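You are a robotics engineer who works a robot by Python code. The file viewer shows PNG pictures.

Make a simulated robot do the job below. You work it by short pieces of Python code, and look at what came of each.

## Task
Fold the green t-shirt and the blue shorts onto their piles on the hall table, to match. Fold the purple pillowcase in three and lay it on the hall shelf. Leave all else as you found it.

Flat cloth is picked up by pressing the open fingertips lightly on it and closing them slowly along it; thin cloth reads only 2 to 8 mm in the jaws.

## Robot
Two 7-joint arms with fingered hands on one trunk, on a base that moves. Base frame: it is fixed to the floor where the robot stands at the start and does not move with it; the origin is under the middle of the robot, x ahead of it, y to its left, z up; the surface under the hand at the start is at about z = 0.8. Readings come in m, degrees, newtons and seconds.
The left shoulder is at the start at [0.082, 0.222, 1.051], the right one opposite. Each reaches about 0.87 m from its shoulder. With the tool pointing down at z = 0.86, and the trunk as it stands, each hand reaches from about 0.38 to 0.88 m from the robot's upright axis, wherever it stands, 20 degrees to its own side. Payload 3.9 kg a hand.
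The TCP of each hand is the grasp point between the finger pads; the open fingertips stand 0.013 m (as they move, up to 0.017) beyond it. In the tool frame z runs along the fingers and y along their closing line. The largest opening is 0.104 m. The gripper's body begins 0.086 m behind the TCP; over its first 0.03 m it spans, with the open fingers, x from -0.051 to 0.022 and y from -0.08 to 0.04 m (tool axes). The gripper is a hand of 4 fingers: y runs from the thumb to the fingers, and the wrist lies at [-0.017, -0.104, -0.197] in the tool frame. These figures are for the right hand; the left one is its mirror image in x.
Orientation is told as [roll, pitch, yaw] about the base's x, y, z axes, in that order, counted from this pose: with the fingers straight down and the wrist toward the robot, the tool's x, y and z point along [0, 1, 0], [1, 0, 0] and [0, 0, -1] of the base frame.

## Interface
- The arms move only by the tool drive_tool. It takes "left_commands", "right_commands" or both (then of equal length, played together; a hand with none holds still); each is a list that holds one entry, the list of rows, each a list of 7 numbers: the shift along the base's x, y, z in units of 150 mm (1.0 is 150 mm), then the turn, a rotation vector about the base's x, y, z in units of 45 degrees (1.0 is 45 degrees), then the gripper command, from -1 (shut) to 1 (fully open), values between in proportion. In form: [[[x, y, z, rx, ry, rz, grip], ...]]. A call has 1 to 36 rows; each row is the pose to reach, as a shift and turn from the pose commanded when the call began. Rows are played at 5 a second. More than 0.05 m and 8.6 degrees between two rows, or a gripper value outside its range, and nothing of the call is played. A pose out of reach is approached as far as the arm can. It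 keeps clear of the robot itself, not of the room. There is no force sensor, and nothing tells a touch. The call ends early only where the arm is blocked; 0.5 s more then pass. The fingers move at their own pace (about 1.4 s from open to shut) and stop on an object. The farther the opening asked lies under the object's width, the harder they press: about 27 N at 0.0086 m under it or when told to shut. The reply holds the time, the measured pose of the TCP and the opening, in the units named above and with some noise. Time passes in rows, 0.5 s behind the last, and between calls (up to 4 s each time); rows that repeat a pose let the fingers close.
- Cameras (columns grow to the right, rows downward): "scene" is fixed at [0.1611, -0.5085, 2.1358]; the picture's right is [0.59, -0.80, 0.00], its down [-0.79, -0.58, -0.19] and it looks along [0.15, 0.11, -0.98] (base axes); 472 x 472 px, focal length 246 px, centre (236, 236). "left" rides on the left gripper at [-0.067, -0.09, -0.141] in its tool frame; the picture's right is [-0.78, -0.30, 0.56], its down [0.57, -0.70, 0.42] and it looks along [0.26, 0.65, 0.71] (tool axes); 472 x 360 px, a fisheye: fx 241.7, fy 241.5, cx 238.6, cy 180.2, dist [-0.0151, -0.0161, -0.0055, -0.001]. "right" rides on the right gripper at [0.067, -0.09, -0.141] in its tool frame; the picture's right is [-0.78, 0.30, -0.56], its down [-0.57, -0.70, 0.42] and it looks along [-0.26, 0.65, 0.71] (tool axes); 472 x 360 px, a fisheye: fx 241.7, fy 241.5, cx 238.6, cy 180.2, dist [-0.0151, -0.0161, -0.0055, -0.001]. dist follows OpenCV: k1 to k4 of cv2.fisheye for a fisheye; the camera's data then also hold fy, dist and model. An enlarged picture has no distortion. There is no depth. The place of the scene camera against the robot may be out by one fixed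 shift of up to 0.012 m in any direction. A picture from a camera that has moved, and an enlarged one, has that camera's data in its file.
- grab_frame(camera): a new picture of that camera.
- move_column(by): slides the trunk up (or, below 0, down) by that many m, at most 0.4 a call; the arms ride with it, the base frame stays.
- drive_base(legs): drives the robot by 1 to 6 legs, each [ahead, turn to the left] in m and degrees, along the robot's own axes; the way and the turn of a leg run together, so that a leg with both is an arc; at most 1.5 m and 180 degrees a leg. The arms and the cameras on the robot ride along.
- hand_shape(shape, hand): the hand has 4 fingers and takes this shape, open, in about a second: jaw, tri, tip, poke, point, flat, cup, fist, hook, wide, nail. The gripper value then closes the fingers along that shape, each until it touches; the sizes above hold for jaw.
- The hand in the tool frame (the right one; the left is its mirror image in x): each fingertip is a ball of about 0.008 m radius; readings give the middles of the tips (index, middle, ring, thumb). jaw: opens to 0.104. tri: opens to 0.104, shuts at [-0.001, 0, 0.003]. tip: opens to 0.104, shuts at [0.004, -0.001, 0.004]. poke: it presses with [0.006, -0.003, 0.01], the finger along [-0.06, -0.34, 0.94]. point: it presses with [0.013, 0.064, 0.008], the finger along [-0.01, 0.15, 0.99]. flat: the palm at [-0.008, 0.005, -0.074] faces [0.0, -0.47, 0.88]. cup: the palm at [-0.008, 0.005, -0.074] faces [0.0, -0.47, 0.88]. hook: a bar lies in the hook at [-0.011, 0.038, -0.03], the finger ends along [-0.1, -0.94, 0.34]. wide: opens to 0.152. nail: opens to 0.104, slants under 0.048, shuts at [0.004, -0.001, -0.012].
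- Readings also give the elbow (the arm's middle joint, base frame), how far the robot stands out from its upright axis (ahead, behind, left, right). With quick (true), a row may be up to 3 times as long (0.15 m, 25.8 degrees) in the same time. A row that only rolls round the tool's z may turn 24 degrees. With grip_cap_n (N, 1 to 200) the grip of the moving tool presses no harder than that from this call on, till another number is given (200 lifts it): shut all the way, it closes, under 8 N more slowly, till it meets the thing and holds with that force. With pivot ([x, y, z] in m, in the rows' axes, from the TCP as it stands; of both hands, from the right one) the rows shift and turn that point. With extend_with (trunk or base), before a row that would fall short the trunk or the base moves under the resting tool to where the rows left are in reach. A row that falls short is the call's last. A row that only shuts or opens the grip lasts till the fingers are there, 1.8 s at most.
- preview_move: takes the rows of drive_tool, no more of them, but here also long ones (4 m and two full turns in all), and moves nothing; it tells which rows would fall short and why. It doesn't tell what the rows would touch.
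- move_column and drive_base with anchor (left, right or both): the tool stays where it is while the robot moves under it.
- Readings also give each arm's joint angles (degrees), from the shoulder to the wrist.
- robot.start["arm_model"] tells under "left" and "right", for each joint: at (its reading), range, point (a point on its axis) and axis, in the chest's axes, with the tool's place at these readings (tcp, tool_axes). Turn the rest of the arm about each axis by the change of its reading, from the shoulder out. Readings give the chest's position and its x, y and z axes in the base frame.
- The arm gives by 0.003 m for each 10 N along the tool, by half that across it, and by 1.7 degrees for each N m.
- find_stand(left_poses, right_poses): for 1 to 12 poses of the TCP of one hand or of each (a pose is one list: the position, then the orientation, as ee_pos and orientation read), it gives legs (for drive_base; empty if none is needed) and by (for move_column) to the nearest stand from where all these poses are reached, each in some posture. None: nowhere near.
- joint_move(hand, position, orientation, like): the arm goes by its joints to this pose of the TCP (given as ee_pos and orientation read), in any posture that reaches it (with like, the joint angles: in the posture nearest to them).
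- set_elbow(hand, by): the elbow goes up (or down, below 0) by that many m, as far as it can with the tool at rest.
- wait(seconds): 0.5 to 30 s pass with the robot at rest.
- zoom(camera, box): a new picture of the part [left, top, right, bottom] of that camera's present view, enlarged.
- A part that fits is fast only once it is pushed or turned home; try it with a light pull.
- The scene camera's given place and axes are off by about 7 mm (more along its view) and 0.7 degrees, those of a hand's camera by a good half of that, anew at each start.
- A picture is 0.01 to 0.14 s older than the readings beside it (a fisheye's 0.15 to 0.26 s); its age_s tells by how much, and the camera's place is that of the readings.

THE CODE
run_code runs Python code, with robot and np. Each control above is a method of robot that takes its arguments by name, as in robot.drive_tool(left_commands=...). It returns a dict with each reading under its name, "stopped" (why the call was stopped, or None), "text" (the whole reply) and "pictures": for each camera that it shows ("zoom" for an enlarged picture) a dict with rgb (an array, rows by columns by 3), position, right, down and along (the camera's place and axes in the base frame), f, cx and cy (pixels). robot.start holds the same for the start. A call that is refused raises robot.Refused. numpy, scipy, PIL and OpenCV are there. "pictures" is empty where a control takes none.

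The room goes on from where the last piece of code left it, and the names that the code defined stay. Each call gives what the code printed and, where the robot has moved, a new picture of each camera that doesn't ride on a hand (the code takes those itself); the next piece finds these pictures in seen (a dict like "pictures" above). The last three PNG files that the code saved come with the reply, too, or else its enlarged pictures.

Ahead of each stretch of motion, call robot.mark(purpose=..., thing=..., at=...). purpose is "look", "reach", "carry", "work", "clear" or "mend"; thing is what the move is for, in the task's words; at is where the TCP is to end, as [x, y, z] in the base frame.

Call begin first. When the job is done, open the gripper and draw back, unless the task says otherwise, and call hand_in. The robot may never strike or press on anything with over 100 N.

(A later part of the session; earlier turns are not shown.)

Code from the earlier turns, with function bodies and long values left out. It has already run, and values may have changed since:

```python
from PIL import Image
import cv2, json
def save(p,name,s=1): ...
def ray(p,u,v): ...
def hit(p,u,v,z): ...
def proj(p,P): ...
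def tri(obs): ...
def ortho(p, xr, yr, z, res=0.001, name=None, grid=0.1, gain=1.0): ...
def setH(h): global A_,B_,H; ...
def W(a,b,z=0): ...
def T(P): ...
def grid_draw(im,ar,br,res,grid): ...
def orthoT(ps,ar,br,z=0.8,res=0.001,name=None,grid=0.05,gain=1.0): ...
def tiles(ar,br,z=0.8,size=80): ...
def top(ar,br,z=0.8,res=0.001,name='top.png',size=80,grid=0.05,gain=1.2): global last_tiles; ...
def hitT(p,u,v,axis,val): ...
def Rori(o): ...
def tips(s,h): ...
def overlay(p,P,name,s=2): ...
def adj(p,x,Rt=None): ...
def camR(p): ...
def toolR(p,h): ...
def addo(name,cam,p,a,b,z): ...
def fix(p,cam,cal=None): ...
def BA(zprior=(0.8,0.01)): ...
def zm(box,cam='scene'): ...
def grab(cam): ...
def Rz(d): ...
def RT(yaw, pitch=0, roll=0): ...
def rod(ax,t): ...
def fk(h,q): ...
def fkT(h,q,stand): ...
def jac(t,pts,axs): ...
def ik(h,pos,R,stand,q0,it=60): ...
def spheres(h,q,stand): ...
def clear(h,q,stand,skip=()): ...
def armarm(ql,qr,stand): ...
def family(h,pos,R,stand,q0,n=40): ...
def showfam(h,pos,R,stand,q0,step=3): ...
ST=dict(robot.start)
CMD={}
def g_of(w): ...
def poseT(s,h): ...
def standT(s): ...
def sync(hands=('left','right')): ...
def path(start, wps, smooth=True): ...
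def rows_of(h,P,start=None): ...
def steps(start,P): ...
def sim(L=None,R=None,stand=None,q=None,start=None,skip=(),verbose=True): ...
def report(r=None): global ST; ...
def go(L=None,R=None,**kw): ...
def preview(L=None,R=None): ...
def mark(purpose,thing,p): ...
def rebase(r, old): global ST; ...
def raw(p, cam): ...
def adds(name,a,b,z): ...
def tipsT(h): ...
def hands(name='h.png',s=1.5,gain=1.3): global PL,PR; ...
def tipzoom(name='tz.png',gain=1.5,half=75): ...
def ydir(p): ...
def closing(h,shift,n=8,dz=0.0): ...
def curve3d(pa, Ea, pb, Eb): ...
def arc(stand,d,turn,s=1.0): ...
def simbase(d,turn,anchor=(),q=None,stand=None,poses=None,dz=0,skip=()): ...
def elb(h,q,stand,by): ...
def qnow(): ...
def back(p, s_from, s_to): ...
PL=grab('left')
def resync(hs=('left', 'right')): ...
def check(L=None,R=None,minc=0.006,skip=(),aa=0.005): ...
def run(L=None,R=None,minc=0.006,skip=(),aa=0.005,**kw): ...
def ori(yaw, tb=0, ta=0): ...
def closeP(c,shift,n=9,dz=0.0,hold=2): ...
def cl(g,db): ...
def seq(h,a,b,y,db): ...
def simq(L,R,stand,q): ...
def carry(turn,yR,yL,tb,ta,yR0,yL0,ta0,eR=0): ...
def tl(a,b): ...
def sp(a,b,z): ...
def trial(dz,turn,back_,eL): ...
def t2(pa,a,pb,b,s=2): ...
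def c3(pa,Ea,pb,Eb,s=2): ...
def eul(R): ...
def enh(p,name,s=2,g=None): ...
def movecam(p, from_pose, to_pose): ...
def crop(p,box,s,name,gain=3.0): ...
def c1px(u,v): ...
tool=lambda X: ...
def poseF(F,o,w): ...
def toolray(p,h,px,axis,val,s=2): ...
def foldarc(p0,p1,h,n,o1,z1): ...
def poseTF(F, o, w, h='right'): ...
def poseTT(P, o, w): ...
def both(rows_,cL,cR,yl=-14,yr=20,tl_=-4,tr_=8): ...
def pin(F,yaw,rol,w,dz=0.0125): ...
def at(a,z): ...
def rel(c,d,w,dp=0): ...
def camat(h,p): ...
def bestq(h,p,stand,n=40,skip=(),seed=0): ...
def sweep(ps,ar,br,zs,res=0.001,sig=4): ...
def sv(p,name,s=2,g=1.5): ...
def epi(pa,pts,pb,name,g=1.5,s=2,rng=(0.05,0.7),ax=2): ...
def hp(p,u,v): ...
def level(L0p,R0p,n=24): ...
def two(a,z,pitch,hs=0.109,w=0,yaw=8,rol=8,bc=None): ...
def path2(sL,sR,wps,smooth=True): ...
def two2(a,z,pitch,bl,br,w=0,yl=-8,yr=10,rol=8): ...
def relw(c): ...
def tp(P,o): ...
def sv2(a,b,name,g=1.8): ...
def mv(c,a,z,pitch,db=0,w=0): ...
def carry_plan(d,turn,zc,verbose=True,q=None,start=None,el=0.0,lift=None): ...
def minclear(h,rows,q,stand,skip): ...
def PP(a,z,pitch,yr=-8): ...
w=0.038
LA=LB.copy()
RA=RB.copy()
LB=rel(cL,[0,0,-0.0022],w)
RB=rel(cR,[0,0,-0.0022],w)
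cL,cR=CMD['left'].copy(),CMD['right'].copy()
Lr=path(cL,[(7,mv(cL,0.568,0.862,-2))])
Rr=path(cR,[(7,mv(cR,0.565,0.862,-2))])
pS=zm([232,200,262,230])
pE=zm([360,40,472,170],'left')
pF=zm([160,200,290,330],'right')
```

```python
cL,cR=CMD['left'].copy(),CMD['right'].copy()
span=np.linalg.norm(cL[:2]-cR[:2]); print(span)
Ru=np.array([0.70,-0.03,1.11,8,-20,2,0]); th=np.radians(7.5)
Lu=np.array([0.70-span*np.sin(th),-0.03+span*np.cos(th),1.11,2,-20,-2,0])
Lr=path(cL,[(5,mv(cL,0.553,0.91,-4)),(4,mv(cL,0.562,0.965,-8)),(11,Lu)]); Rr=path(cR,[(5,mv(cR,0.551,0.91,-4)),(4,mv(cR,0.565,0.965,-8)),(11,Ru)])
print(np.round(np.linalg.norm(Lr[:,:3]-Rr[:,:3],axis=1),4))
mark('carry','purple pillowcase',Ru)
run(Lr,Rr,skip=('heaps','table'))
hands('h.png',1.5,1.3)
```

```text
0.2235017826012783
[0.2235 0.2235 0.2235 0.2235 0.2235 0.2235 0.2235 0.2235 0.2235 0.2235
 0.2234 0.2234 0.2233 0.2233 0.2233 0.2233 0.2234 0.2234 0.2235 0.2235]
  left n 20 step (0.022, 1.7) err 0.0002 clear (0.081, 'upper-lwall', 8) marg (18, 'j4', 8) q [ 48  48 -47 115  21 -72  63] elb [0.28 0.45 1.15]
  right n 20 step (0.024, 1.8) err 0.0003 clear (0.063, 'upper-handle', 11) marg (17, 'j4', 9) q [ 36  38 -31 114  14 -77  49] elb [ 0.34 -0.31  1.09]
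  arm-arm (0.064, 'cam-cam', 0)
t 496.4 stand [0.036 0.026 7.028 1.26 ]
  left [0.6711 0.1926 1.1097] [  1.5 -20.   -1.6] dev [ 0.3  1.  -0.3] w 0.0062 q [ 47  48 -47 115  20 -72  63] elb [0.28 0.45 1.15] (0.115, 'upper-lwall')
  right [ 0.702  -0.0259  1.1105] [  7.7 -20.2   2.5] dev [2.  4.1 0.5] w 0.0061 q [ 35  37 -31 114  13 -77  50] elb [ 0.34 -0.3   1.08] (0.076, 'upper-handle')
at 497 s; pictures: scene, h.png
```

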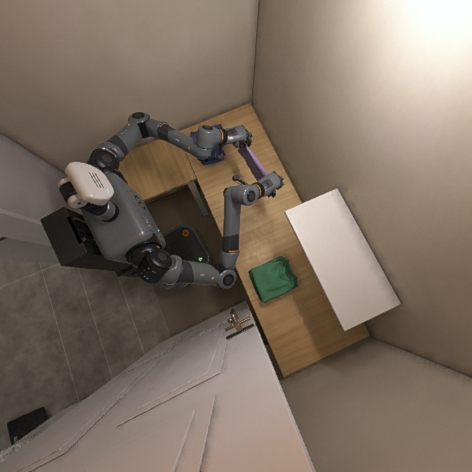

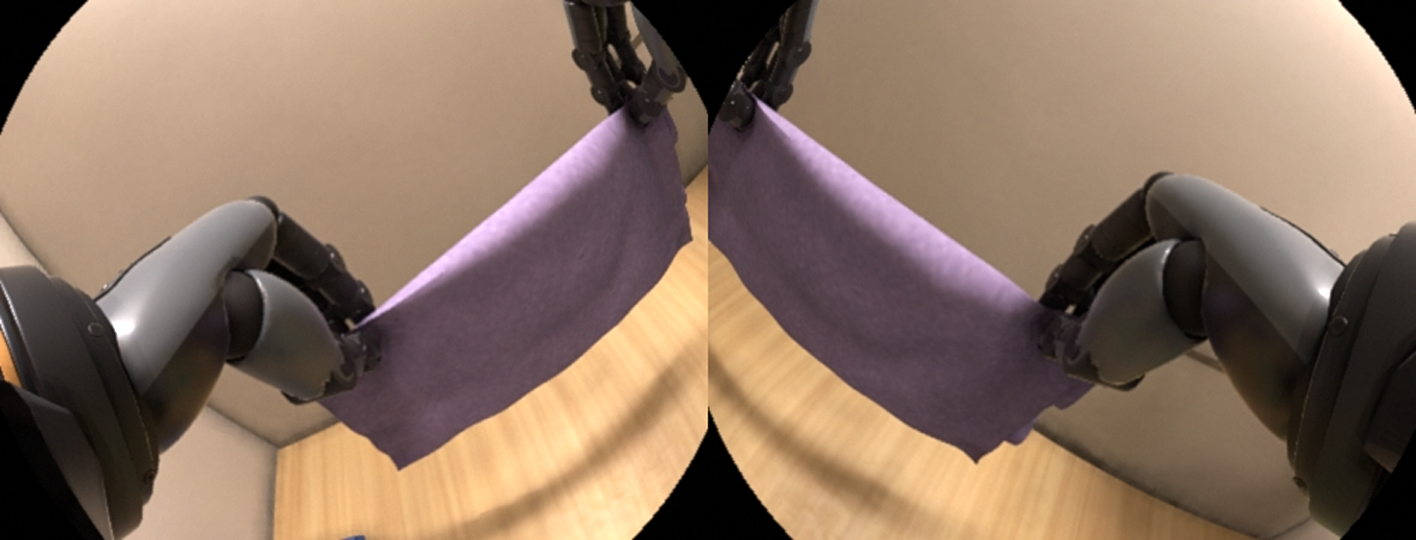

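```python
hands('h.png',1.5,1.5)
print(tl((690,238),(977,462)))
pF=zm([150,200,280,330],'right'); pE=zm([190,210,320,340],'left'); sv2(pE,pF,'e.png',2.0)
for b in (0.235,0.245): print(hitT(PL,400/1.5,469/1.5,1,b))
s0=standT(ST); q={h:np.array(ST[h+'_joint angles']) for h in CMD}
q,s1=simbase(0,0,q=q,dz=0.22,skip=('heaps',))
for el in (-0.055,-0.065):
    qq=dict(q); qq['right']=elb('right',q['right'],s1,el); print(el,np.round(qq['right']),np.round(fkT('right',qq['right'],s1)[2][3],3))
    q2,s2=simbase(0.10,-24,q=qq,stand=s1,skip=('heaps',))
    st={h:back(CMD[h],s2,s0) for h in CMD}
    Lr,Rr=path2(st['left'],st['right'],[(10,PP(0.70,1.325,-22)),(6,PP(0.735,1.265,-20)),(8,PP(0.80,1.197,-16))])
    sim(Lr,Rr,q=q2,stand=s2,start=st,skip=('heaps','shelf'))
```

```text
(array([ 0.687, -0.049,  0.987]), 0.0007)
[0.652 0.235 1.004]
[0.662 0.245 0.985]
 base -> [0.036 0.026 7.028 1.48 ] err 0.0000 {'left': (0.115, 'upper-lwall', np.float64(0.07)), 'right': (0.076, 'upper-handle', np.float64(0.07)), 'aa': (0.069, 'cam-cam')}
    left [ 47  48 -47 115  20 -72  63] elb [0.27 0.45 1.37] tcp [0.67  0.193 1.326]
    right [ 35  37 -31 114  13 -77  50] elb [ 0.34 -0.3   1.3 ] tcp [ 0.702 -0.027  1.327]
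-0.055 [ 30.  15. -18. 111.   0. -81.  30.] [ 0.316 -0.212  1.247]
 base -> [  0.135   0.017 -16.972   1.48 ] err 0.0000 {'left': (0.115, 'hand-fwall', np.float64(1.0)), 'right': (0.075, 'upper-knob', np.float64(1.0)), 'aa': (0.069, 'cam-cam')}
    left [ 47  48 -47 115  20 -72  63] elb [0.53 0.31 1.37] tcp [ 0.782 -0.088  1.326]
    right [ 30  15 -18 111   0 -81  30] elb [ 0.29 -0.31  1.25] tcp [ 0.722 -0.301  1.327]
  left n 24 step (0.026, 1.5) err 0.0003 clear (0.089, 'fing-bracket', 23) marg (22, 'j6', 9) q [ 60  16 -66  72   9 -68  81] elb [0.53 0.14 1.35]
  right n 24 step (0.024, 1.2) err 0.0003 clear (0.019, 'upper-knob', 9) marg (32, 'j4', 0) q [ 38  22  -7  70  27 -53   1] elb [ 0.32 -0.36  1.29]
  arm-arm (0.065, 'cam-cam', 5)
-0.065 [ 29.   6. -13. 110.  -5. -81.  22.] [ 0.305 -0.172  1.238]
 base -> [  0.135   0.017 -16.972   1.48 ] err 0.0000 {'left': (0.115, 'hand-fwall', np.float64(1.0)), 'right': (0.116, 'upper-knob', np.float64(1.0)), 'aa': (0.069, 'cam-cam')}
    left [ 47  48 -47 115  20 -72  63] elb [0.53 0.31 1.37] tcp [ 0.782 -0.088  1.326]
    right [ 29   6 -13 110  -5 -81  22] elb [ 0.3  -0.27  1.24] tcp [ 0.722 -0.301  1.327]
  left n 24 step (0.026, 1.5) err 0.0003 clear (0.089, 'fing-bracket', 23) marg (22, 'j6', 9) q [ 60  16 -66  72   9 -68  81] elb [0.53 0.14 1.35]
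  right n 24 step (0.024, 1.2) err 0.0003 clear (0.043, 'upper-knob', 9) marg (29, 'j2', 0) q [ 39  16   1  70  22 -55  -4] elb [ 0.33 -0.33  1.28]
  arm-arm (0.065, 'cam-cam', 5)
at 497 s; pictures: h.png, e.png
```

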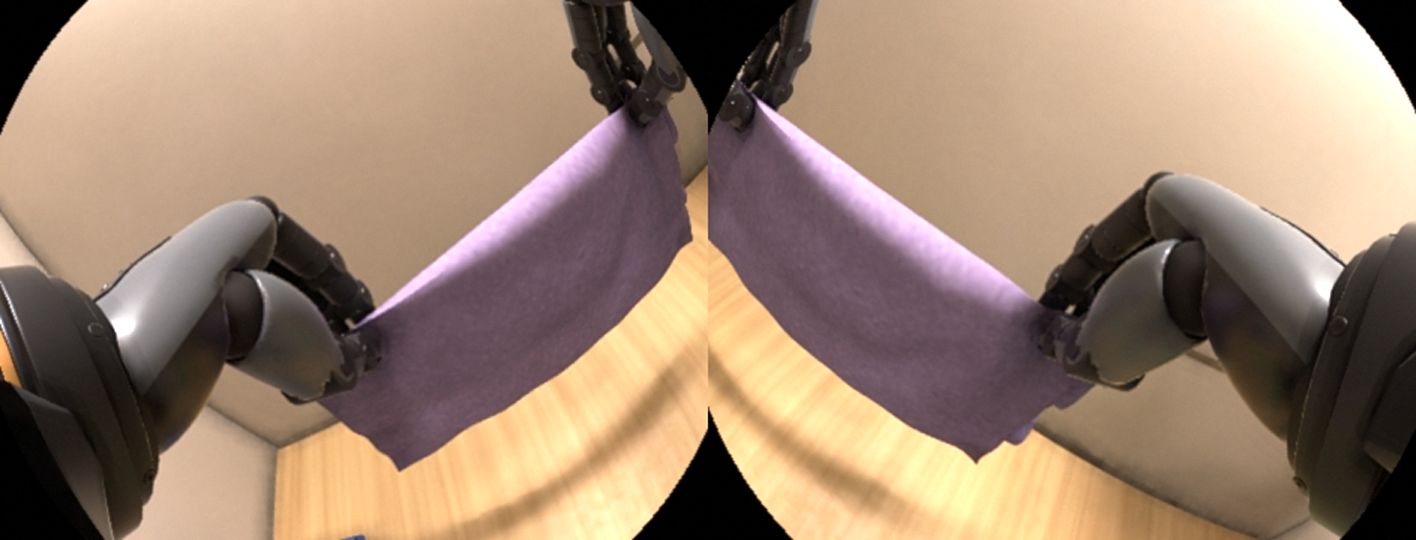

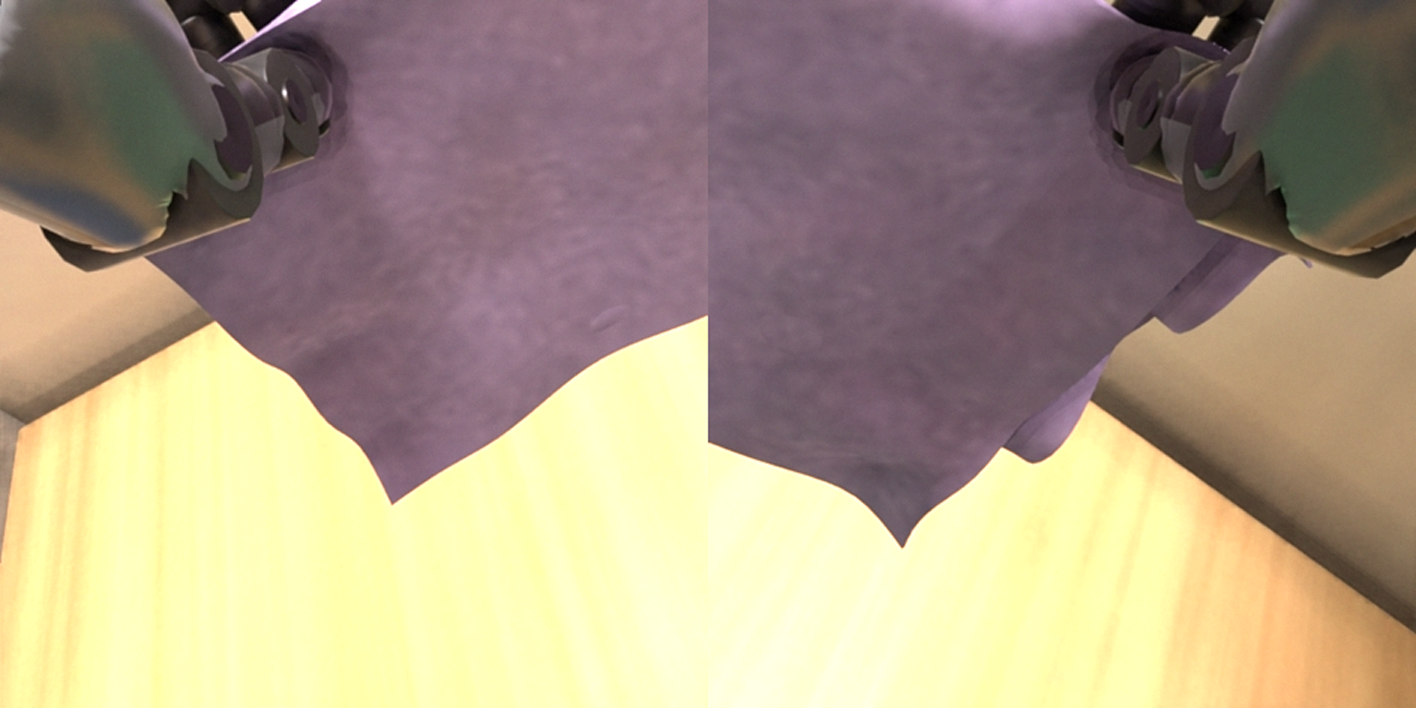

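```python
mark('carry','purple pillowcase',[0.70,-0.467,1.33])
old=standT(ST); r=robot.move_column(by=0.22); rebase(r,old)
r=robot.set_elbow(hand='right',by=-0.072); report(r)
print(CMD)
s0=standT(ST)
for d,turn in ((0.10,-24),(0.10,-28)):
    q2,s2=simbase(d,turn,skip=('heaps',))
    st={h:back(CMD[h],s2,s0) for h in CMD}
    Lr,Rr=path2(st['left'],st['right'],[(10,PP(0.715,1.325,-22)),(6,PP(0.745,1.265,-20)),(8,PP(0.81,1.197,-16))])
    sim(Lr,Rr,q=q2,stand=s2,start=st,skip=('heaps','shelf'))
```

```text
t 500.1 stand [0.036 0.027 7.028 1.482]
  left [0.6699 0.1934 1.3288] [  1.5 -20.   -1.6] dev [-1.   1.2 -2.4] w 0.0062 q [ 47  49 -48 115  20 -71  64] elb [0.27 0.45 1.37] (0.114, 'upper-lwall')
  right [ 0.7016 -0.0275  1.3295] [  7.7 -20.2   2.5] dev [ 1.6  2.  -1.7] w 0.0061 q [ 35  38 -31 114  13 -76  50] elb [ 0.34 -0.31  1.31] (0.088, 'upper-knob')
t 501.7 stand [0.037 0.027 7.028 1.481]
  left [0.6693 0.1941 1.3285] [  1.5 -20.   -1.7] dev [-1.5  1.9 -2.7] w 0.0062 q [ 47  49 -48 115  20 -71  64] elb [0.27 0.45 1.37] (0.113, 'upper-lwall')
  right [ 0.7014 -0.0249  1.3305] [  7.7 -20.2   2.5] dev [ 1.4  4.5 -0.7] w 0.0061 q [ 29   5 -13 110  -5 -81  22] elb [ 0.31 -0.17  1.24] (0.201, 'hand-fwall')
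{'left': array([  0.67084409,   0.19217254,   1.3312    ,   2.        ,
       -20.        ,  -2.        ,   0.        ]), 'right': array([  0.70001693,  -0.02941715,   1.3312    ,   8.        ,
       -20.        ,   2.        ,   0.        ])}
 base -> [  0.136   0.019 -16.972   1.481] err 0.0000 {'left': (0.114, 'hand-fwall', np.float64(1.0)), 'right': (0.119, 'upper-knob', np.float64(1.0)), 'aa': (0.069, 'cam-cam')}
    left [ 47  49 -48 115  20 -71  64] elb [0.53 0.31 1.37] tcp [ 0.782 -0.086  1.325]
    right [ 29   5 -13 110  -5 -81  22] elb [ 0.3  -0.27  1.24] tcp [ 0.722 -0.3    1.326]
  left n 24 step (0.025, 1.5) err 0.0003 clear (0.086, 'hand-fwall', 23) marg (24, 'j6', 9) q [ 61  16 -66  69  10 -66  81] elb [0.53 0.13 1.35]
  right n 24 step (0.024, 1.2) err 0.0003 clear (0.043, 'upper-knob', 9) marg (29, 'j2', 0) q [ 41  16   1  66  22 -54  -5] elb [ 0.34 -0.33  1.29]
  arm-arm (0.065, 'cam-cam', 5)
 base -> [ 1.3500e-01  1.5000e-02 -2.0972e+01  1.4810e+00] err 0.0000 {'left': (0.12, 'upper-lwall', np.float64(0.07)), 'right': (0.106, 'upper-knob', np.float64(1.0)), 'aa': (0.069, 'cam-cam')}
    left [ 47  49 -48 115  20 -71  64] elb [0.55 0.28 1.37] tcp [ 0.773 -0.135  1.325]
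    right [ 29   5 -13 110  -5 -81  22] elb [ 0.28 -0.28  1.24] tcp [ 0.698 -0.344  1.326]
  left n 24 step (0.018, 2.1) err 0.0003 clear (0.086, 'hand-fwall', 23) marg (22, 'j6', 9) q [ 58  22 -64  75   9 -69  81] elb [0.55 0.14 1.35]
  right n 24 step (0.018, 1.8) err 0.0003 clear (0.04, 'upper-knob', 9) marg (29, 'j2', 0) q [ 46  13  -3  61  23 -52  -4] elb [ 0.34 -0.33  1.31]
  arm-arm (0.064, 'cam-cam', 5)
at 502 s; pictures: scene
```

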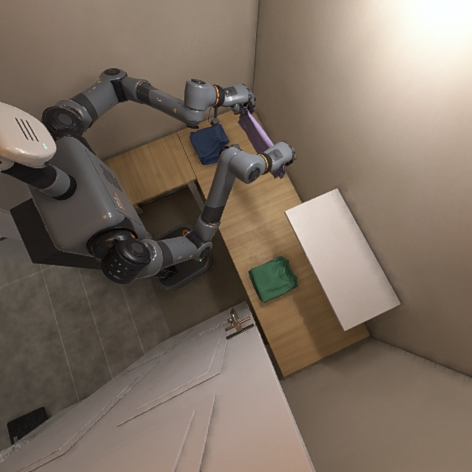

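```python
mark('carry','purple pillowcase',[0.71,-0.32,1.33])
old=standT(ST); r=robot.drive_base(legs=[[0.10,-26]]); print(r['stopped']); rebase(r,old)
print(CMD)
hands('h.png',1.5,1.2)
top((0.62,0.94),(-0.72,-0.02),z=1.18,res=0.0007,name='top.png',gain=1.0);
```

```text
None
t 504.3 stand [ 1.3600e-01  1.7000e-02 -1.8712e+01  1.4820e+00]
  left [ 0.7805 -0.1083  1.3288] [-24.3 -20.   -1.7] dev [ 1.8  2.1 -2.9] w 0.0061 q [ 47  49 -48 115  20 -71  64] elb [0.54 0.3  1.37] (0.117, 'hand-fwall')
  right [ 0.7151 -0.3209  1.3293] [-18.  -20.3   2.5] dev [ 6.4  1.8 -2.4] w 0.0061 q [ 29   6 -13 110  -5 -81  22] elb [ 0.29 -0.28  1.24] (0.111, 'upper-knob')
{'left': array([  0.77865599,  -0.11037579,   1.3317    , -23.73982808,
       -20.        ,  -2.        ,   0.        ]), 'right': array([  0.708701  ,  -0.32264766,   1.3317    , -17.73982808,
       -20.        ,   2.        ,   0.        ])}
at 506 s; pictures: scene, h.png, top.png
```

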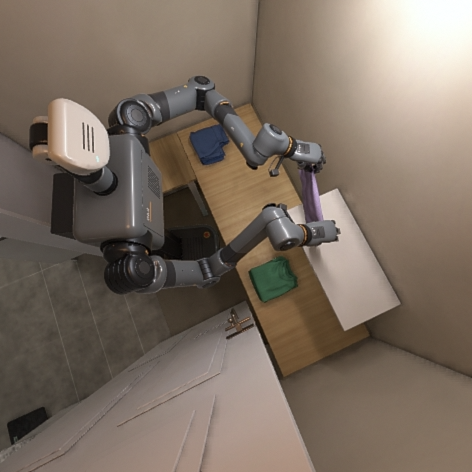

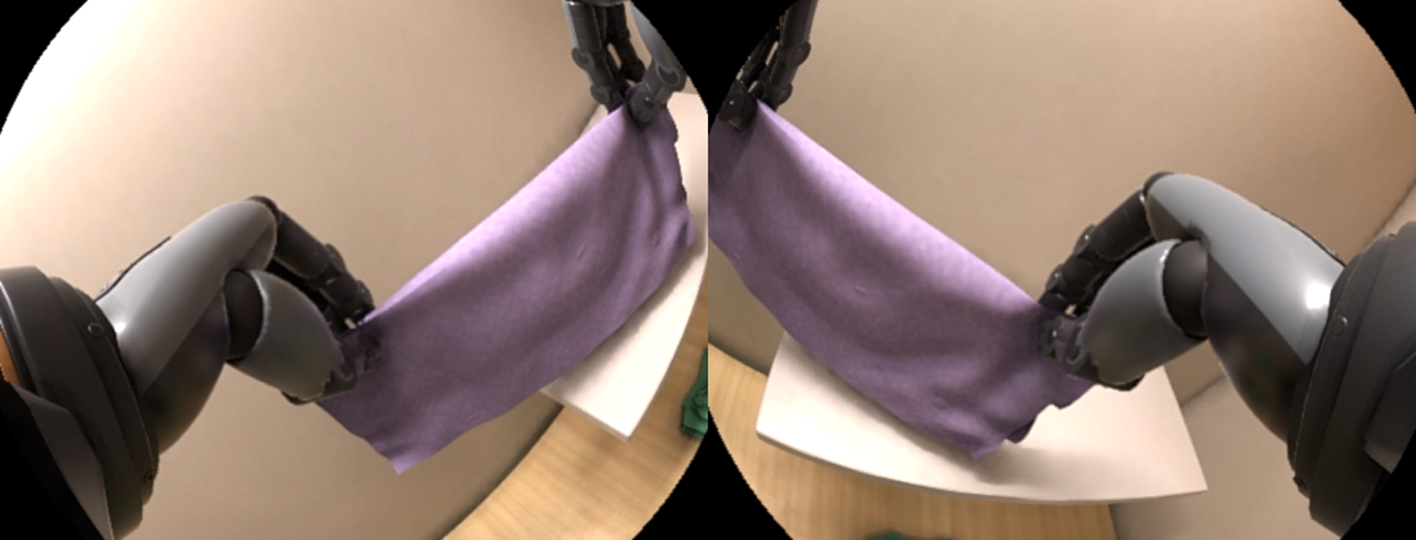

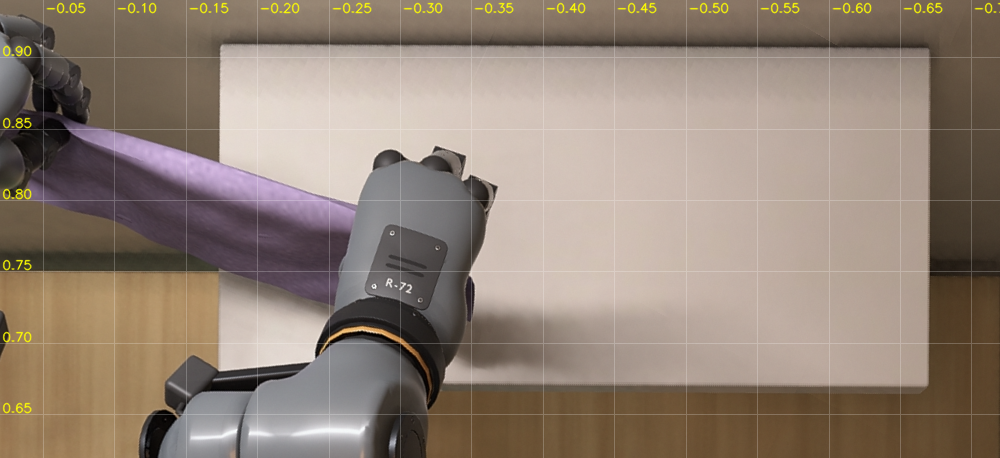

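```python
pE=zm([390,265,450,325],'left'); pF=zm([5,260,65,320],'right'); sv2(pE,pF,'e.png',1.0)
print(tl((627,436),(757,431)))
def PQ(a,z,pitch): return np.array([a,-0.2520,z,-8,pitch,-2,0]),np.array([a,-0.4755,z,-3,pitch,2,0])
Lr,Rr=path2(CMD['left'],CMD['right'],[(11,PQ(0.722,1.322,-20)),(4,PQ(0.738,1.290,-18)),(5,PQ(0.782,1.243,-12)),(7,PQ(0.826,1.200,-6))])
sim(Lr,Rr,skip=('heaps','shelf')); preview(Lr,Rr)
print(np.round(np.linalg.norm(Lr[:,:3]-Rr[:,:3],axis=1),4))
```

```text
(array([ 0.677, -0.175,  1.173]), 0.0011)
  left n 27 step (0.021, 2.1) err 0.0002 clear (0.057, 'hand-fwall', 26) marg (21, 'j6', 9) q [ 66  12 -61  59  22 -70  74] elb [0.54 0.09 1.37]
  right n 27 step (0.021, 2.0) err 0.0003 clear (0.029, 'upper-knob', 10) marg (29, 'j2', 0) q [ 59  18  -4  41  32 -57 -13] elb [ 0.39 -0.34  1.37]
  arm-arm (0.066, 'cam-cam', 5)
every row is in reach
left fingertips at the last pose, as now bent (base frame): [[0.602, -0.636, 1.198], [0.613, -0.62, 1.198], [0.622, -0.602, 1.2], [0.595, -0.62, 1.2]]
right fingertips at the last pose, as now bent (base frame): [[0.506, -0.817, 1.199], [0.496, -0.833, 1.199], [0.481, -0.847, 1.201], [0.49, -0.816, 1.201]]
[0.2233 0.2228 0.2221 0.2216 0.2212 0.2212 0.2215 0.222  0.2227 0.2233
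 0.2235 0.2235 0.2235 0.2235 0.2235 0.2235 0.2235 0.2235 0.2235 0.2235
 0.2235 0.2235 0.2235 0.2235 0.2235 0.2235 0.2235]
at 506 s; pictures: scene, e.png
```

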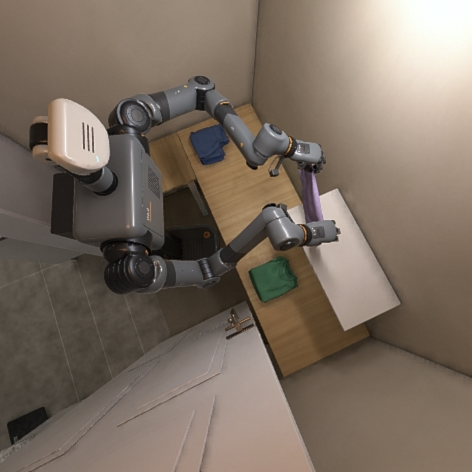

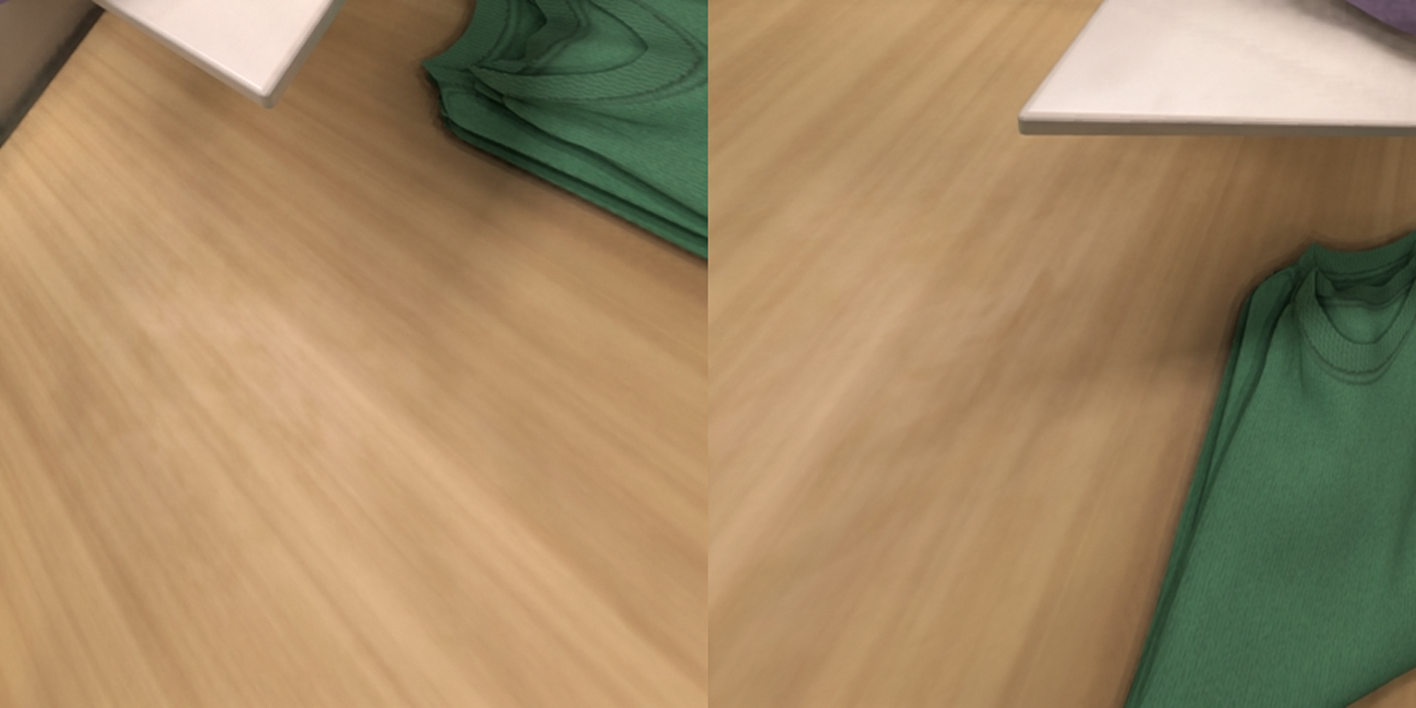

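```python
print(t2(pE,(268,95),pF,(314,117),s=1.5))
def PQ(a,z,pitch): return np.array([a,-0.2475,z,-12,pitch,-2,0]),np.array([a,-0.4710,z,-8,pitch,0,0])
for p0 in (-20,-12,-6):
    Lr,Rr=path2(CMD['left'],CMD['right'],[(11,PQ(0.722,1.322,p0)),(4,PQ(0.738,1.290,p0)),(5,PQ(0.782,1.243,max(p0,-12))),(7,PQ(0.826,1.200,-7))])
    sim(Lr,Rr,skip=('heaps','shelf'))
```

```text
(array([ 0.676, -0.176,  1.179]), 0.0006)
  left n 27 step (0.02, 2.1) err 0.0003 clear (0.057, 'hand-fwall', 26) marg (24, 'j6', 9) q [ 64  15 -61  63  22 -67  72] elb [0.54 0.11 1.37]
  right n 27 step (0.02, 2.1) err 0.0003 clear (0.038, 'upper-knob', 10) marg (29, 'j2', 0) q [ 55  16  -5  48  23 -57  -3] elb [ 0.38 -0.33  1.35]
  arm-arm (0.062, 'cam-cam', 21)
  left n 27 step (0.02, 1.9) err 0.0003 clear (0.057, 'hand-fwall', 26) marg (23, 'j6', 8) q [ 65  16 -62  63  23 -67  72] elb [0.54 0.11 1.37]
  right n 27 step (0.02, 1.7) err 0.0003 clear (0.035, 'upper-knob', 10) marg (29, 'j2', 0) q [ 55  16  -4  47  23 -57  -4] elb [ 0.38 -0.33  1.35]
  arm-arm (0.062, 'cam-cam', 5)
  left n 27 step (0.02, 2.5) err 0.0003 clear (0.057, 'hand-fwall', 26) marg (21, 'j6', 9) q [ 65  16 -62  63  23 -67  73] elb [0.54 0.11 1.37]
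  right n 27 step (0.02, 2.3) err 0.0002 clear (0.038, 'upper-knob', 10) marg (27, 'j6', 8) q [ 55  16  -4  47  22 -57  -4] elb [ 0.38 -0.33  1.35]
  arm-arm (0.061, 'cam-cam', 6)
at 506 s; pictures: none, as the robot has not moved
```

```python
Lr,Rr=path2(CMD['left'],CMD['right'],[(11,PQ(0.722,1.324,-18)),(4,PQ(0.738,1.292,-17)),(5,PQ(0.782,1.245,-12)),(7,PQ(0.826,1.201,-7))])
mark('carry','purple pillowcase',Rr[-1])
run(Lr,Rr,skip=('heaps','shelf'))
print(tipsT('left'),tipsT('right'))
hands('h.png',1.5,1.1)
top((0.62,0.94),(-0.70,-0.14),z=1.185,res=0.0006,name='top.png',gain=1.0);
```

```text
left n 27 step (0.02, 1.6) err 0.0003 clear (0.057, 'hand-fwall', 26) marg (24, 'j6', 9) q [ 64  15 -61  63  22 -68  72] elb [0.54 0.11 1.37]
  right n 27 step (0.02, 1.3) err 0.0002 clear (0.036, 'upper-knob', 10) marg (29, 'j2', 0) q [ 55  16  -5  48  23 -57  -4] elb [ 0.38 -0.33  1.35]
  arm-arm (0.062, 'cam-cam', 6)
t 511.4 stand [ 1.3700e-01  1.7000e-02 -1.8712e+01  1.4820e+00]
  left [ 0.827  -0.2456  1.2014] [-12.4  -7.3  -1.7] dev [1.  1.9 0.4] w 0.0061 q [ 63  15 -60  63  21 -68  71] elb [0.54 0.11 1.37] (0.046, 'fing-shelf')
  right [ 0.8308 -0.4677  1.2027] [-8.1 -7.6  0.6] dev [4.8 3.3 1.7] w 0.0061 q [ 55  18 -10  47  28 -55  -1] elb [ 0.37 -0.34  1.35] (0.047, 'fing-shelf')
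[[ 0.8369 -0.2556  1.1992]
 [ 0.8396 -0.237   1.1995]
 [ 0.8398 -0.2175  1.2015]
 [ 0.8241 -0.2458  1.2018]] [[ 0.8431 -0.4619  1.2005]
 [ 0.8401 -0.4804  1.2006]
 [ 0.8329 -0.4984  1.2026]
 [ 0.8278 -0.4674  1.2032]]
at 511 s; pictures: scene, h.png, top.png
```

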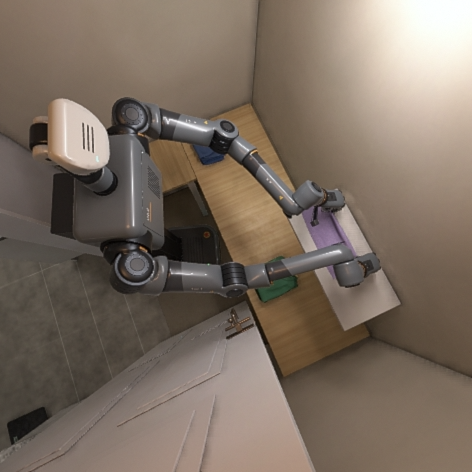

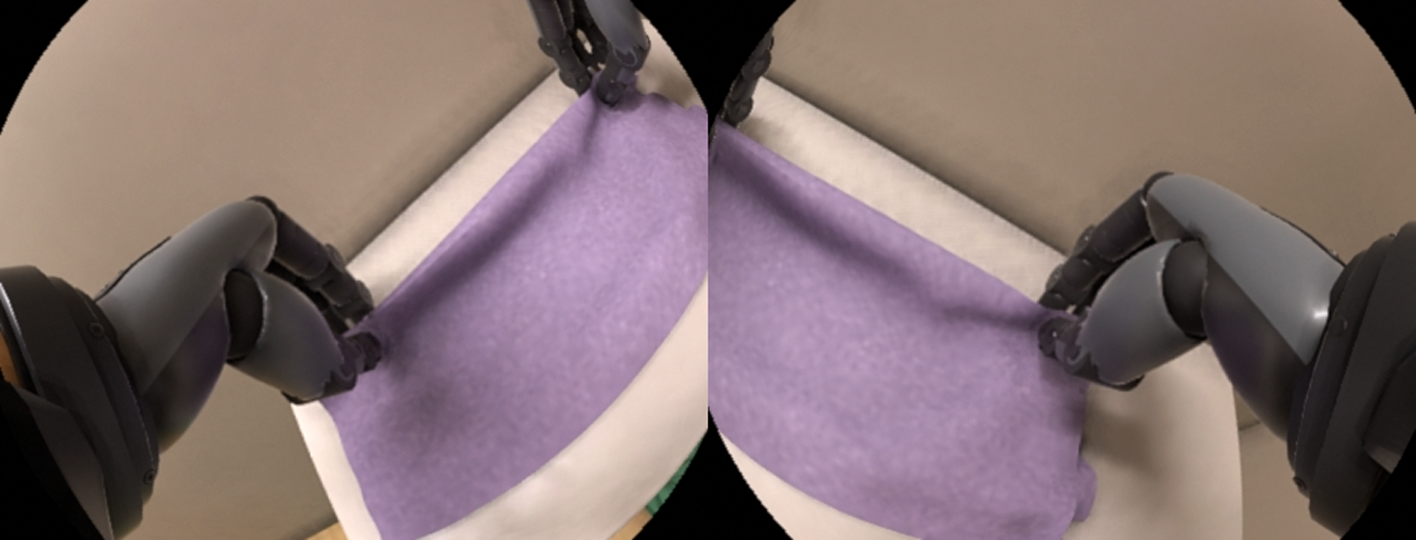

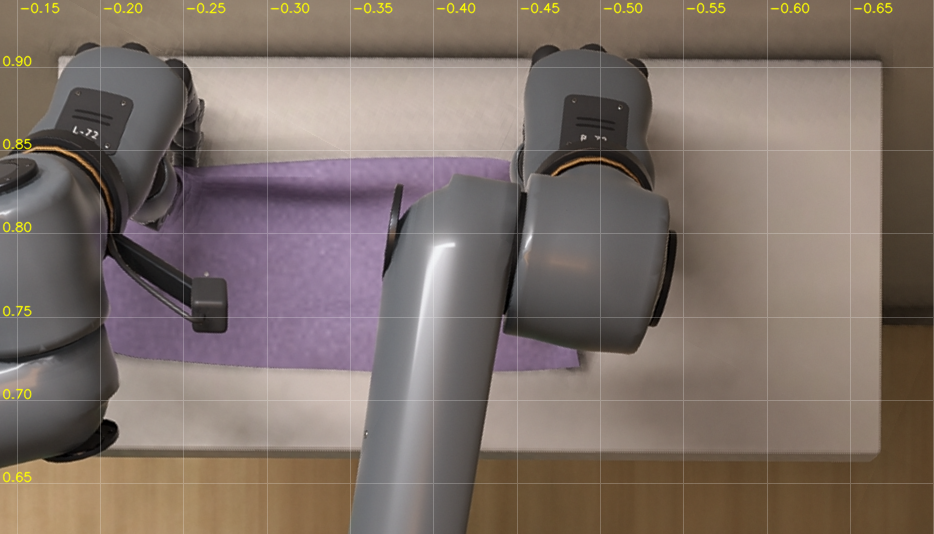

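```python
cL,cR=CMD['left'].copy(),CMD['right'].copy()
def rl(c): return [(4,rel(c,[0.005,0,0.0],0.028)),(3,rel(c,[0.004,0,0.035],0.032,-3)),(3,rel(c,[-0.02,0.003,0.075],0.04,-8))]
Le=np.array([0.66,-0.02,1.31,-20,-22,-4,0.104]); Re=np.array([0.60,-0.26,1.31,-15,-22,3,0.104])
Lr=path(cL,rl(cL)+[(6,[0.745,-0.15,1.305,-16,-20,-3,0.07]),(8,Le)]); Rr=path(cR,rl(cR)+[(6,[0.715,-0.38,1.305,-12,-20,1,0.07]),(8,Re)])
sim(Lr,Rr,skip=('heaps','shelf')); sim(Lr[8:],Rr[8:],skip=('heaps',),q=sim(Lr[:8],Rr[:8],verbose=False),start={'left':Lr[7],'right':Rr[7]})
```

```text
left n 24 step (0.026, 1.9) err 0.0003 clear (0.052, 'hand-fwall', 3) marg (3, 'j4', 21) q [  9  25 -28 141  -5 -85  40] elb [0.38 0.28 1.22]
  right n 24 step (0.028, 1.9) err 0.0001 clear (0.036, 'upper-knob', 11) marg (9, 'j4', 23) q [ 10  10 -26 135 -11 -85  26] elb [ 0.19 -0.27  1.2 ]
  arm-arm (0.062, 'cam-cam', 0)
  left n 16 step (0.026, 1.9) err 0.0003 clear (0.076, 'hand-fwall', 0) marg (3, 'j4', 13) q [  9  25 -28 141  -5 -85  40] elb [0.38 0.28 1.22]
  right n 16 step (0.028, 1.9) err 0.0001 clear (0.036, 'upper-knob', 3) marg (9, 'j4', 15) q [ 10  10 -26 135 -11 -85  26] elb [ 0.19 -0.27  1.2 ]
  arm-arm (0.063, 'cam-cam', 0)
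at 511 s; pictures: none, as the robot has not moved
```

```python
Le=np.array([0.71,-0.03,1.33,-20,-22,-4,0.104]); Re=np.array([0.62,-0.26,1.32,-15,-22,3,0.104])
Lr=path(cL,rl(cL)+[(6,[0.76,-0.15,1.315,-16,-20,-3,0.07]),(8,Le)]); Rr=path(cR,rl(cR)+[(6,[0.725,-0.375,1.31,-12,-20,1,0.07]),(8,Re)])
sim(Lr,Rr,skip=('heaps','shelf'))
mark('clear','purple pillowcase',Re)
run(Lr[:10],Rr[:10],skip=('heaps','shelf'))
hands('h.png',1.5,1.1)
```

```text
left n 24 step (0.022, 1.9) err 0.0002 clear (0.052, 'hand-fwall', 3) marg (7, 'j4', 23) q [ 31  62 -39 137  16 -74  71] elb [0.48 0.38 1.37]
  right n 24 step (0.026, 1.9) err 0.0001 clear (0.037, 'upper-knob', 11) marg (12, 'j4', 23) q [ 14   9 -24 132  -9 -86  27] elb [ 0.22 -0.28  1.21]
  arm-arm (0.062, 'cam-cam', 0)
  left n 10 step (0.017, 1.9) err 0.0002 clear (0.052, 'hand-fwall', 3) marg (37, 'j2', 2) q [ 63  20 -59  79  15 -76  75] elb [0.55 0.13 1.38]
  right n 10 step (0.017, 1.9) err 0.0001 clear (0.044, 'upper-knob', 9) marg (42, 'j2', 0) q [ 47  21  -6  71  25 -63   2] elb [ 0.34 -0.36  1.32]
  arm-arm (0.062, 'cam-cam', 0)
t 515.0 stand [ 1.3700e-01  1.8000e-02 -1.8716e+01  1.4820e+00]
  left [ 0.8062 -0.2426  1.2769] [-12.5 -15.1  -1.6] dev [0.2 1.9 0.9] w 0.0407 q [ 63  21 -59  79  15 -76  74] elb [0.55 0.14 1.38] (0.088, 'hand-fwall')
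  right [ 0.8104 -0.4655  1.2772] [ -8.2 -15.2   0.4] dev [4.4 2.5 1.2] w 0.0401 q [ 47  21  -6  70  24 -62   3] elb [ 0.35 -0.36  1.32] (0.046, 'upper-knob')
at 515 s; pictures: scene, h.png
```

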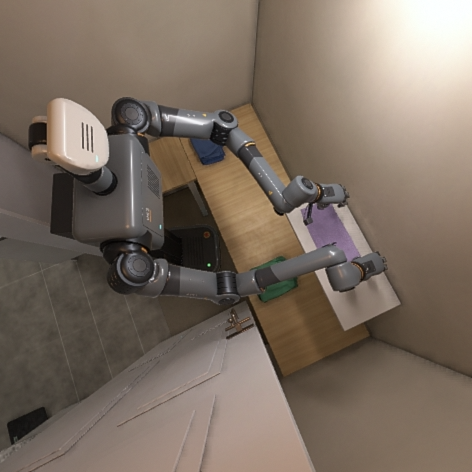

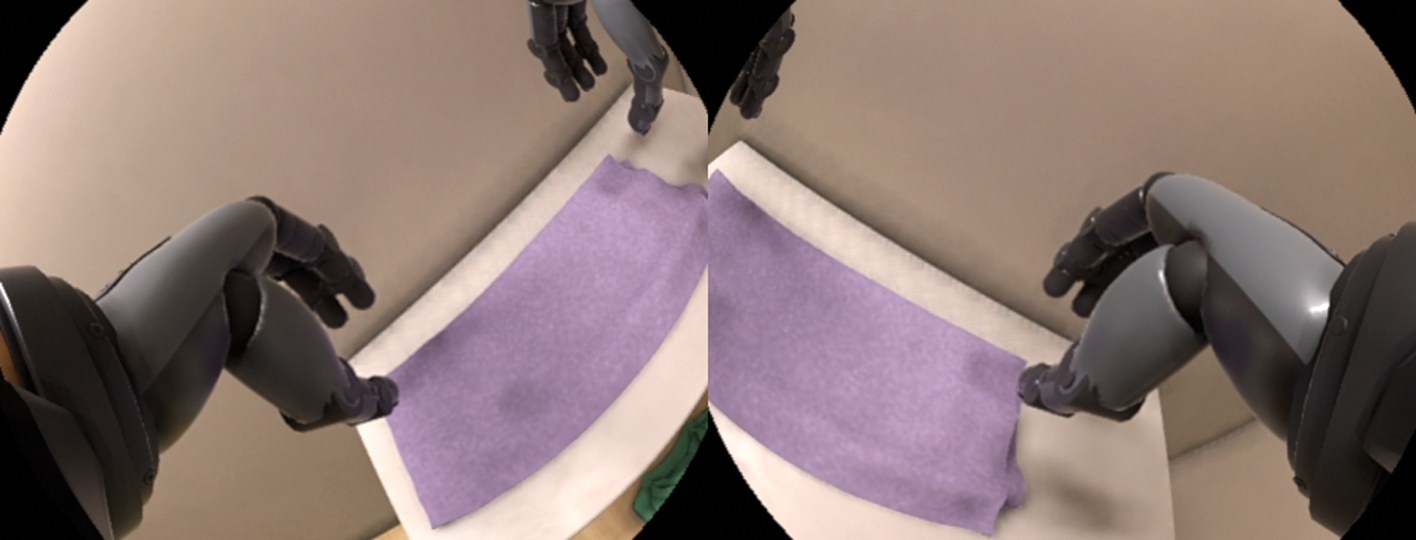

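```python
Le=np.array([0.72,-0.04,1.33,-20,-20,-4,0.104]); Re=np.array([0.61,-0.25,1.32,-15,-20,3,0.104])
Lr=path(CMD['left'],[(12,Le)]); Rr=path(CMD['right'],[(12,Re)])
mark('clear','purple pillowcase',Re)
run(Lr,Rr,skip=('heaps',))
hands('h.png',1.5,1.1)
top((0.62,0.94),(-0.70,-0.14),z=1.185,res=0.0006,name='top.png',gain=1.0);
pS=zm([285,180,405,300]); sv(pS,'s.png',2,1.0)
```

```text
left n 12 step (0.028, 1.3) err 0.0001 clear (0.09, 'hand-fwall', 0) marg (11, 'j4', 10) q [ 34  59 -40 133  19 -76  69] elb [0.5  0.37 1.37]
  right n 12 step (0.037, 1.0) err 0.0002 clear (0.04, 'upper-knob', 1) marg (11, 'j4', 11) q [ 15   9 -26 133  -9 -89  27] elb [ 0.22 -0.27  1.21]
  arm-arm (0.062, 'cam-cam', 1)
t 518.3 stand [ 1.3600e-01  1.8000e-02 -1.8716e+01  1.4820e+00]
  left [ 0.7206 -0.037   1.3315] [-20.5 -20.1  -3.6] dev [0.6 3.  1.5] w 0.0946 q [ 34  61 -41 134  19 -74  70] elb [0.5  0.37 1.37] (0.176, 'hand-fwall')
  right [ 0.6141 -0.2466  1.3213] [-15.1 -20.3   3.6] dev [4.1 3.4 1.3] w 0.0965 q [ 16  12 -27 132  -8 -88  31] elb [ 0.22 -0.29  1.21] (0.117, 'upper-knob')
at 523 s; pictures: scene, h.png, top.png, s.png
```

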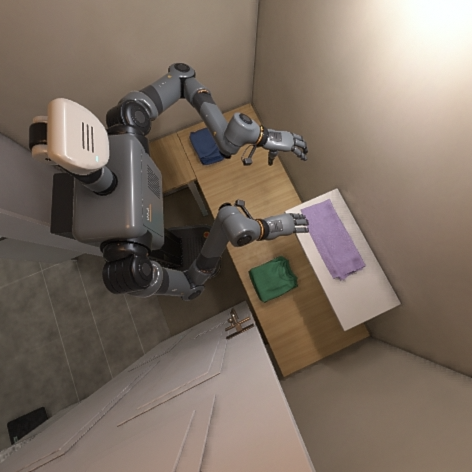

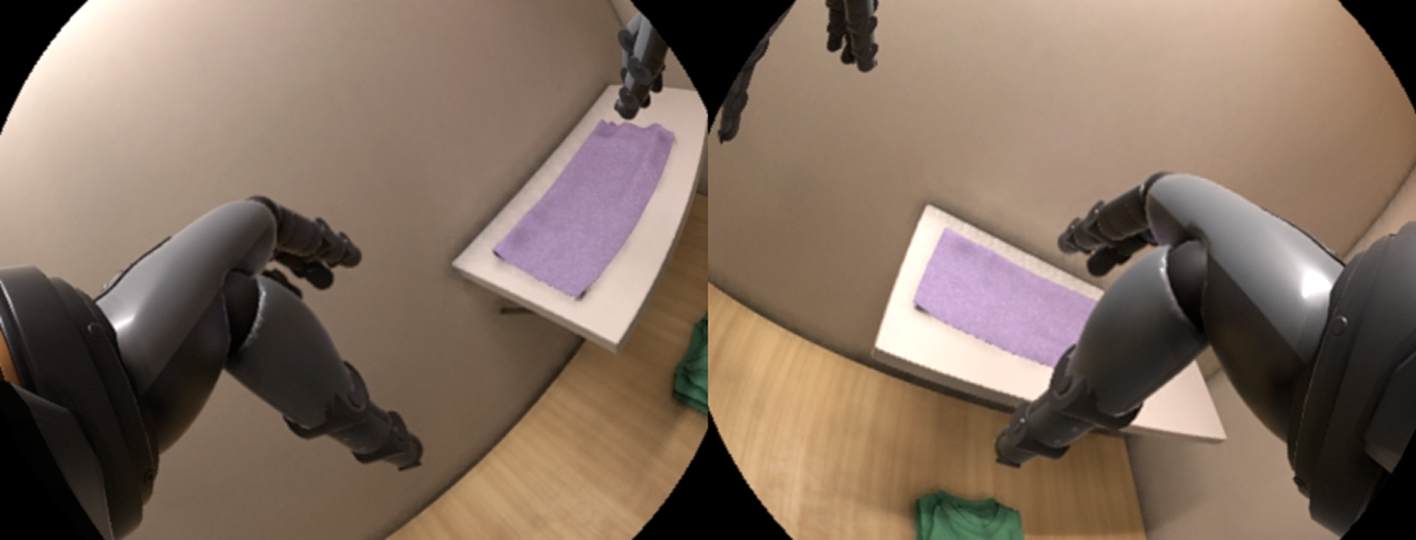

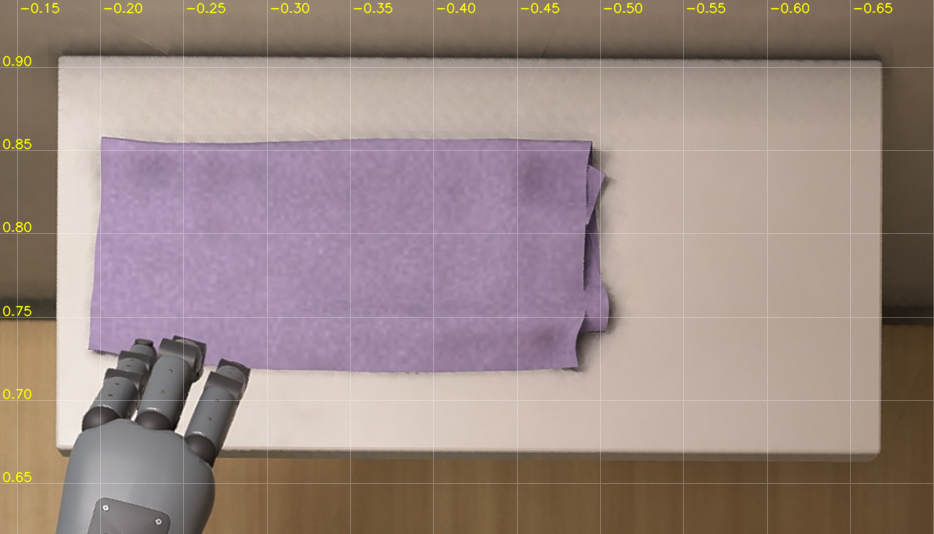

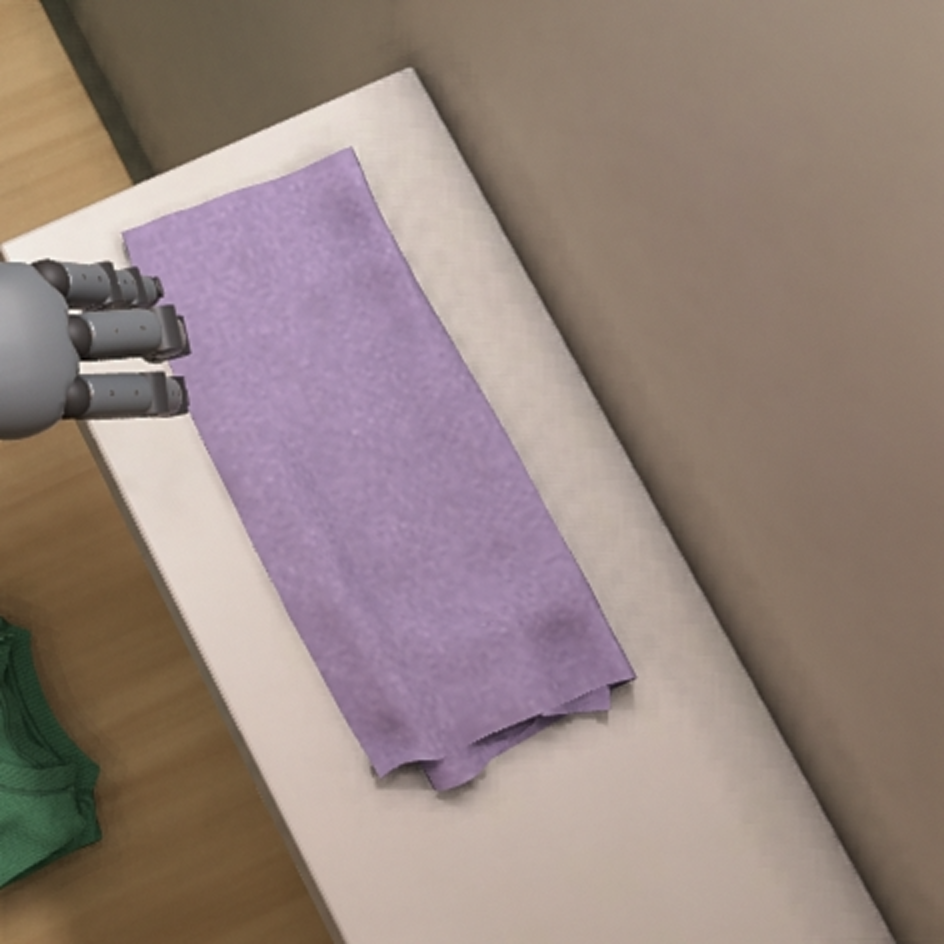

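```python
a=zm([235,240,315,320]); b=zm([175,110,245,180]); sv2(a,b,'e.png',1.4)
s=grab('scene'); s0p=robot.start['pictures']['scene']
Image.fromarray(cv2.resize(np.hstack([np.asarray(s0p['rgb']),np.asarray(s['rgb'])]).astype(np.uint8),None,fx=1.6,fy=1.6,interpolation=cv2.INTER_CUBIC)).save('s.png')
a=zm([280,120,460,260],'left'); b=zm([100,280,260,360],'right'); sv2(a,b,'f.png',1.2)
```

```text
at 528 s; pictures: e.png, s.png, f.png
```

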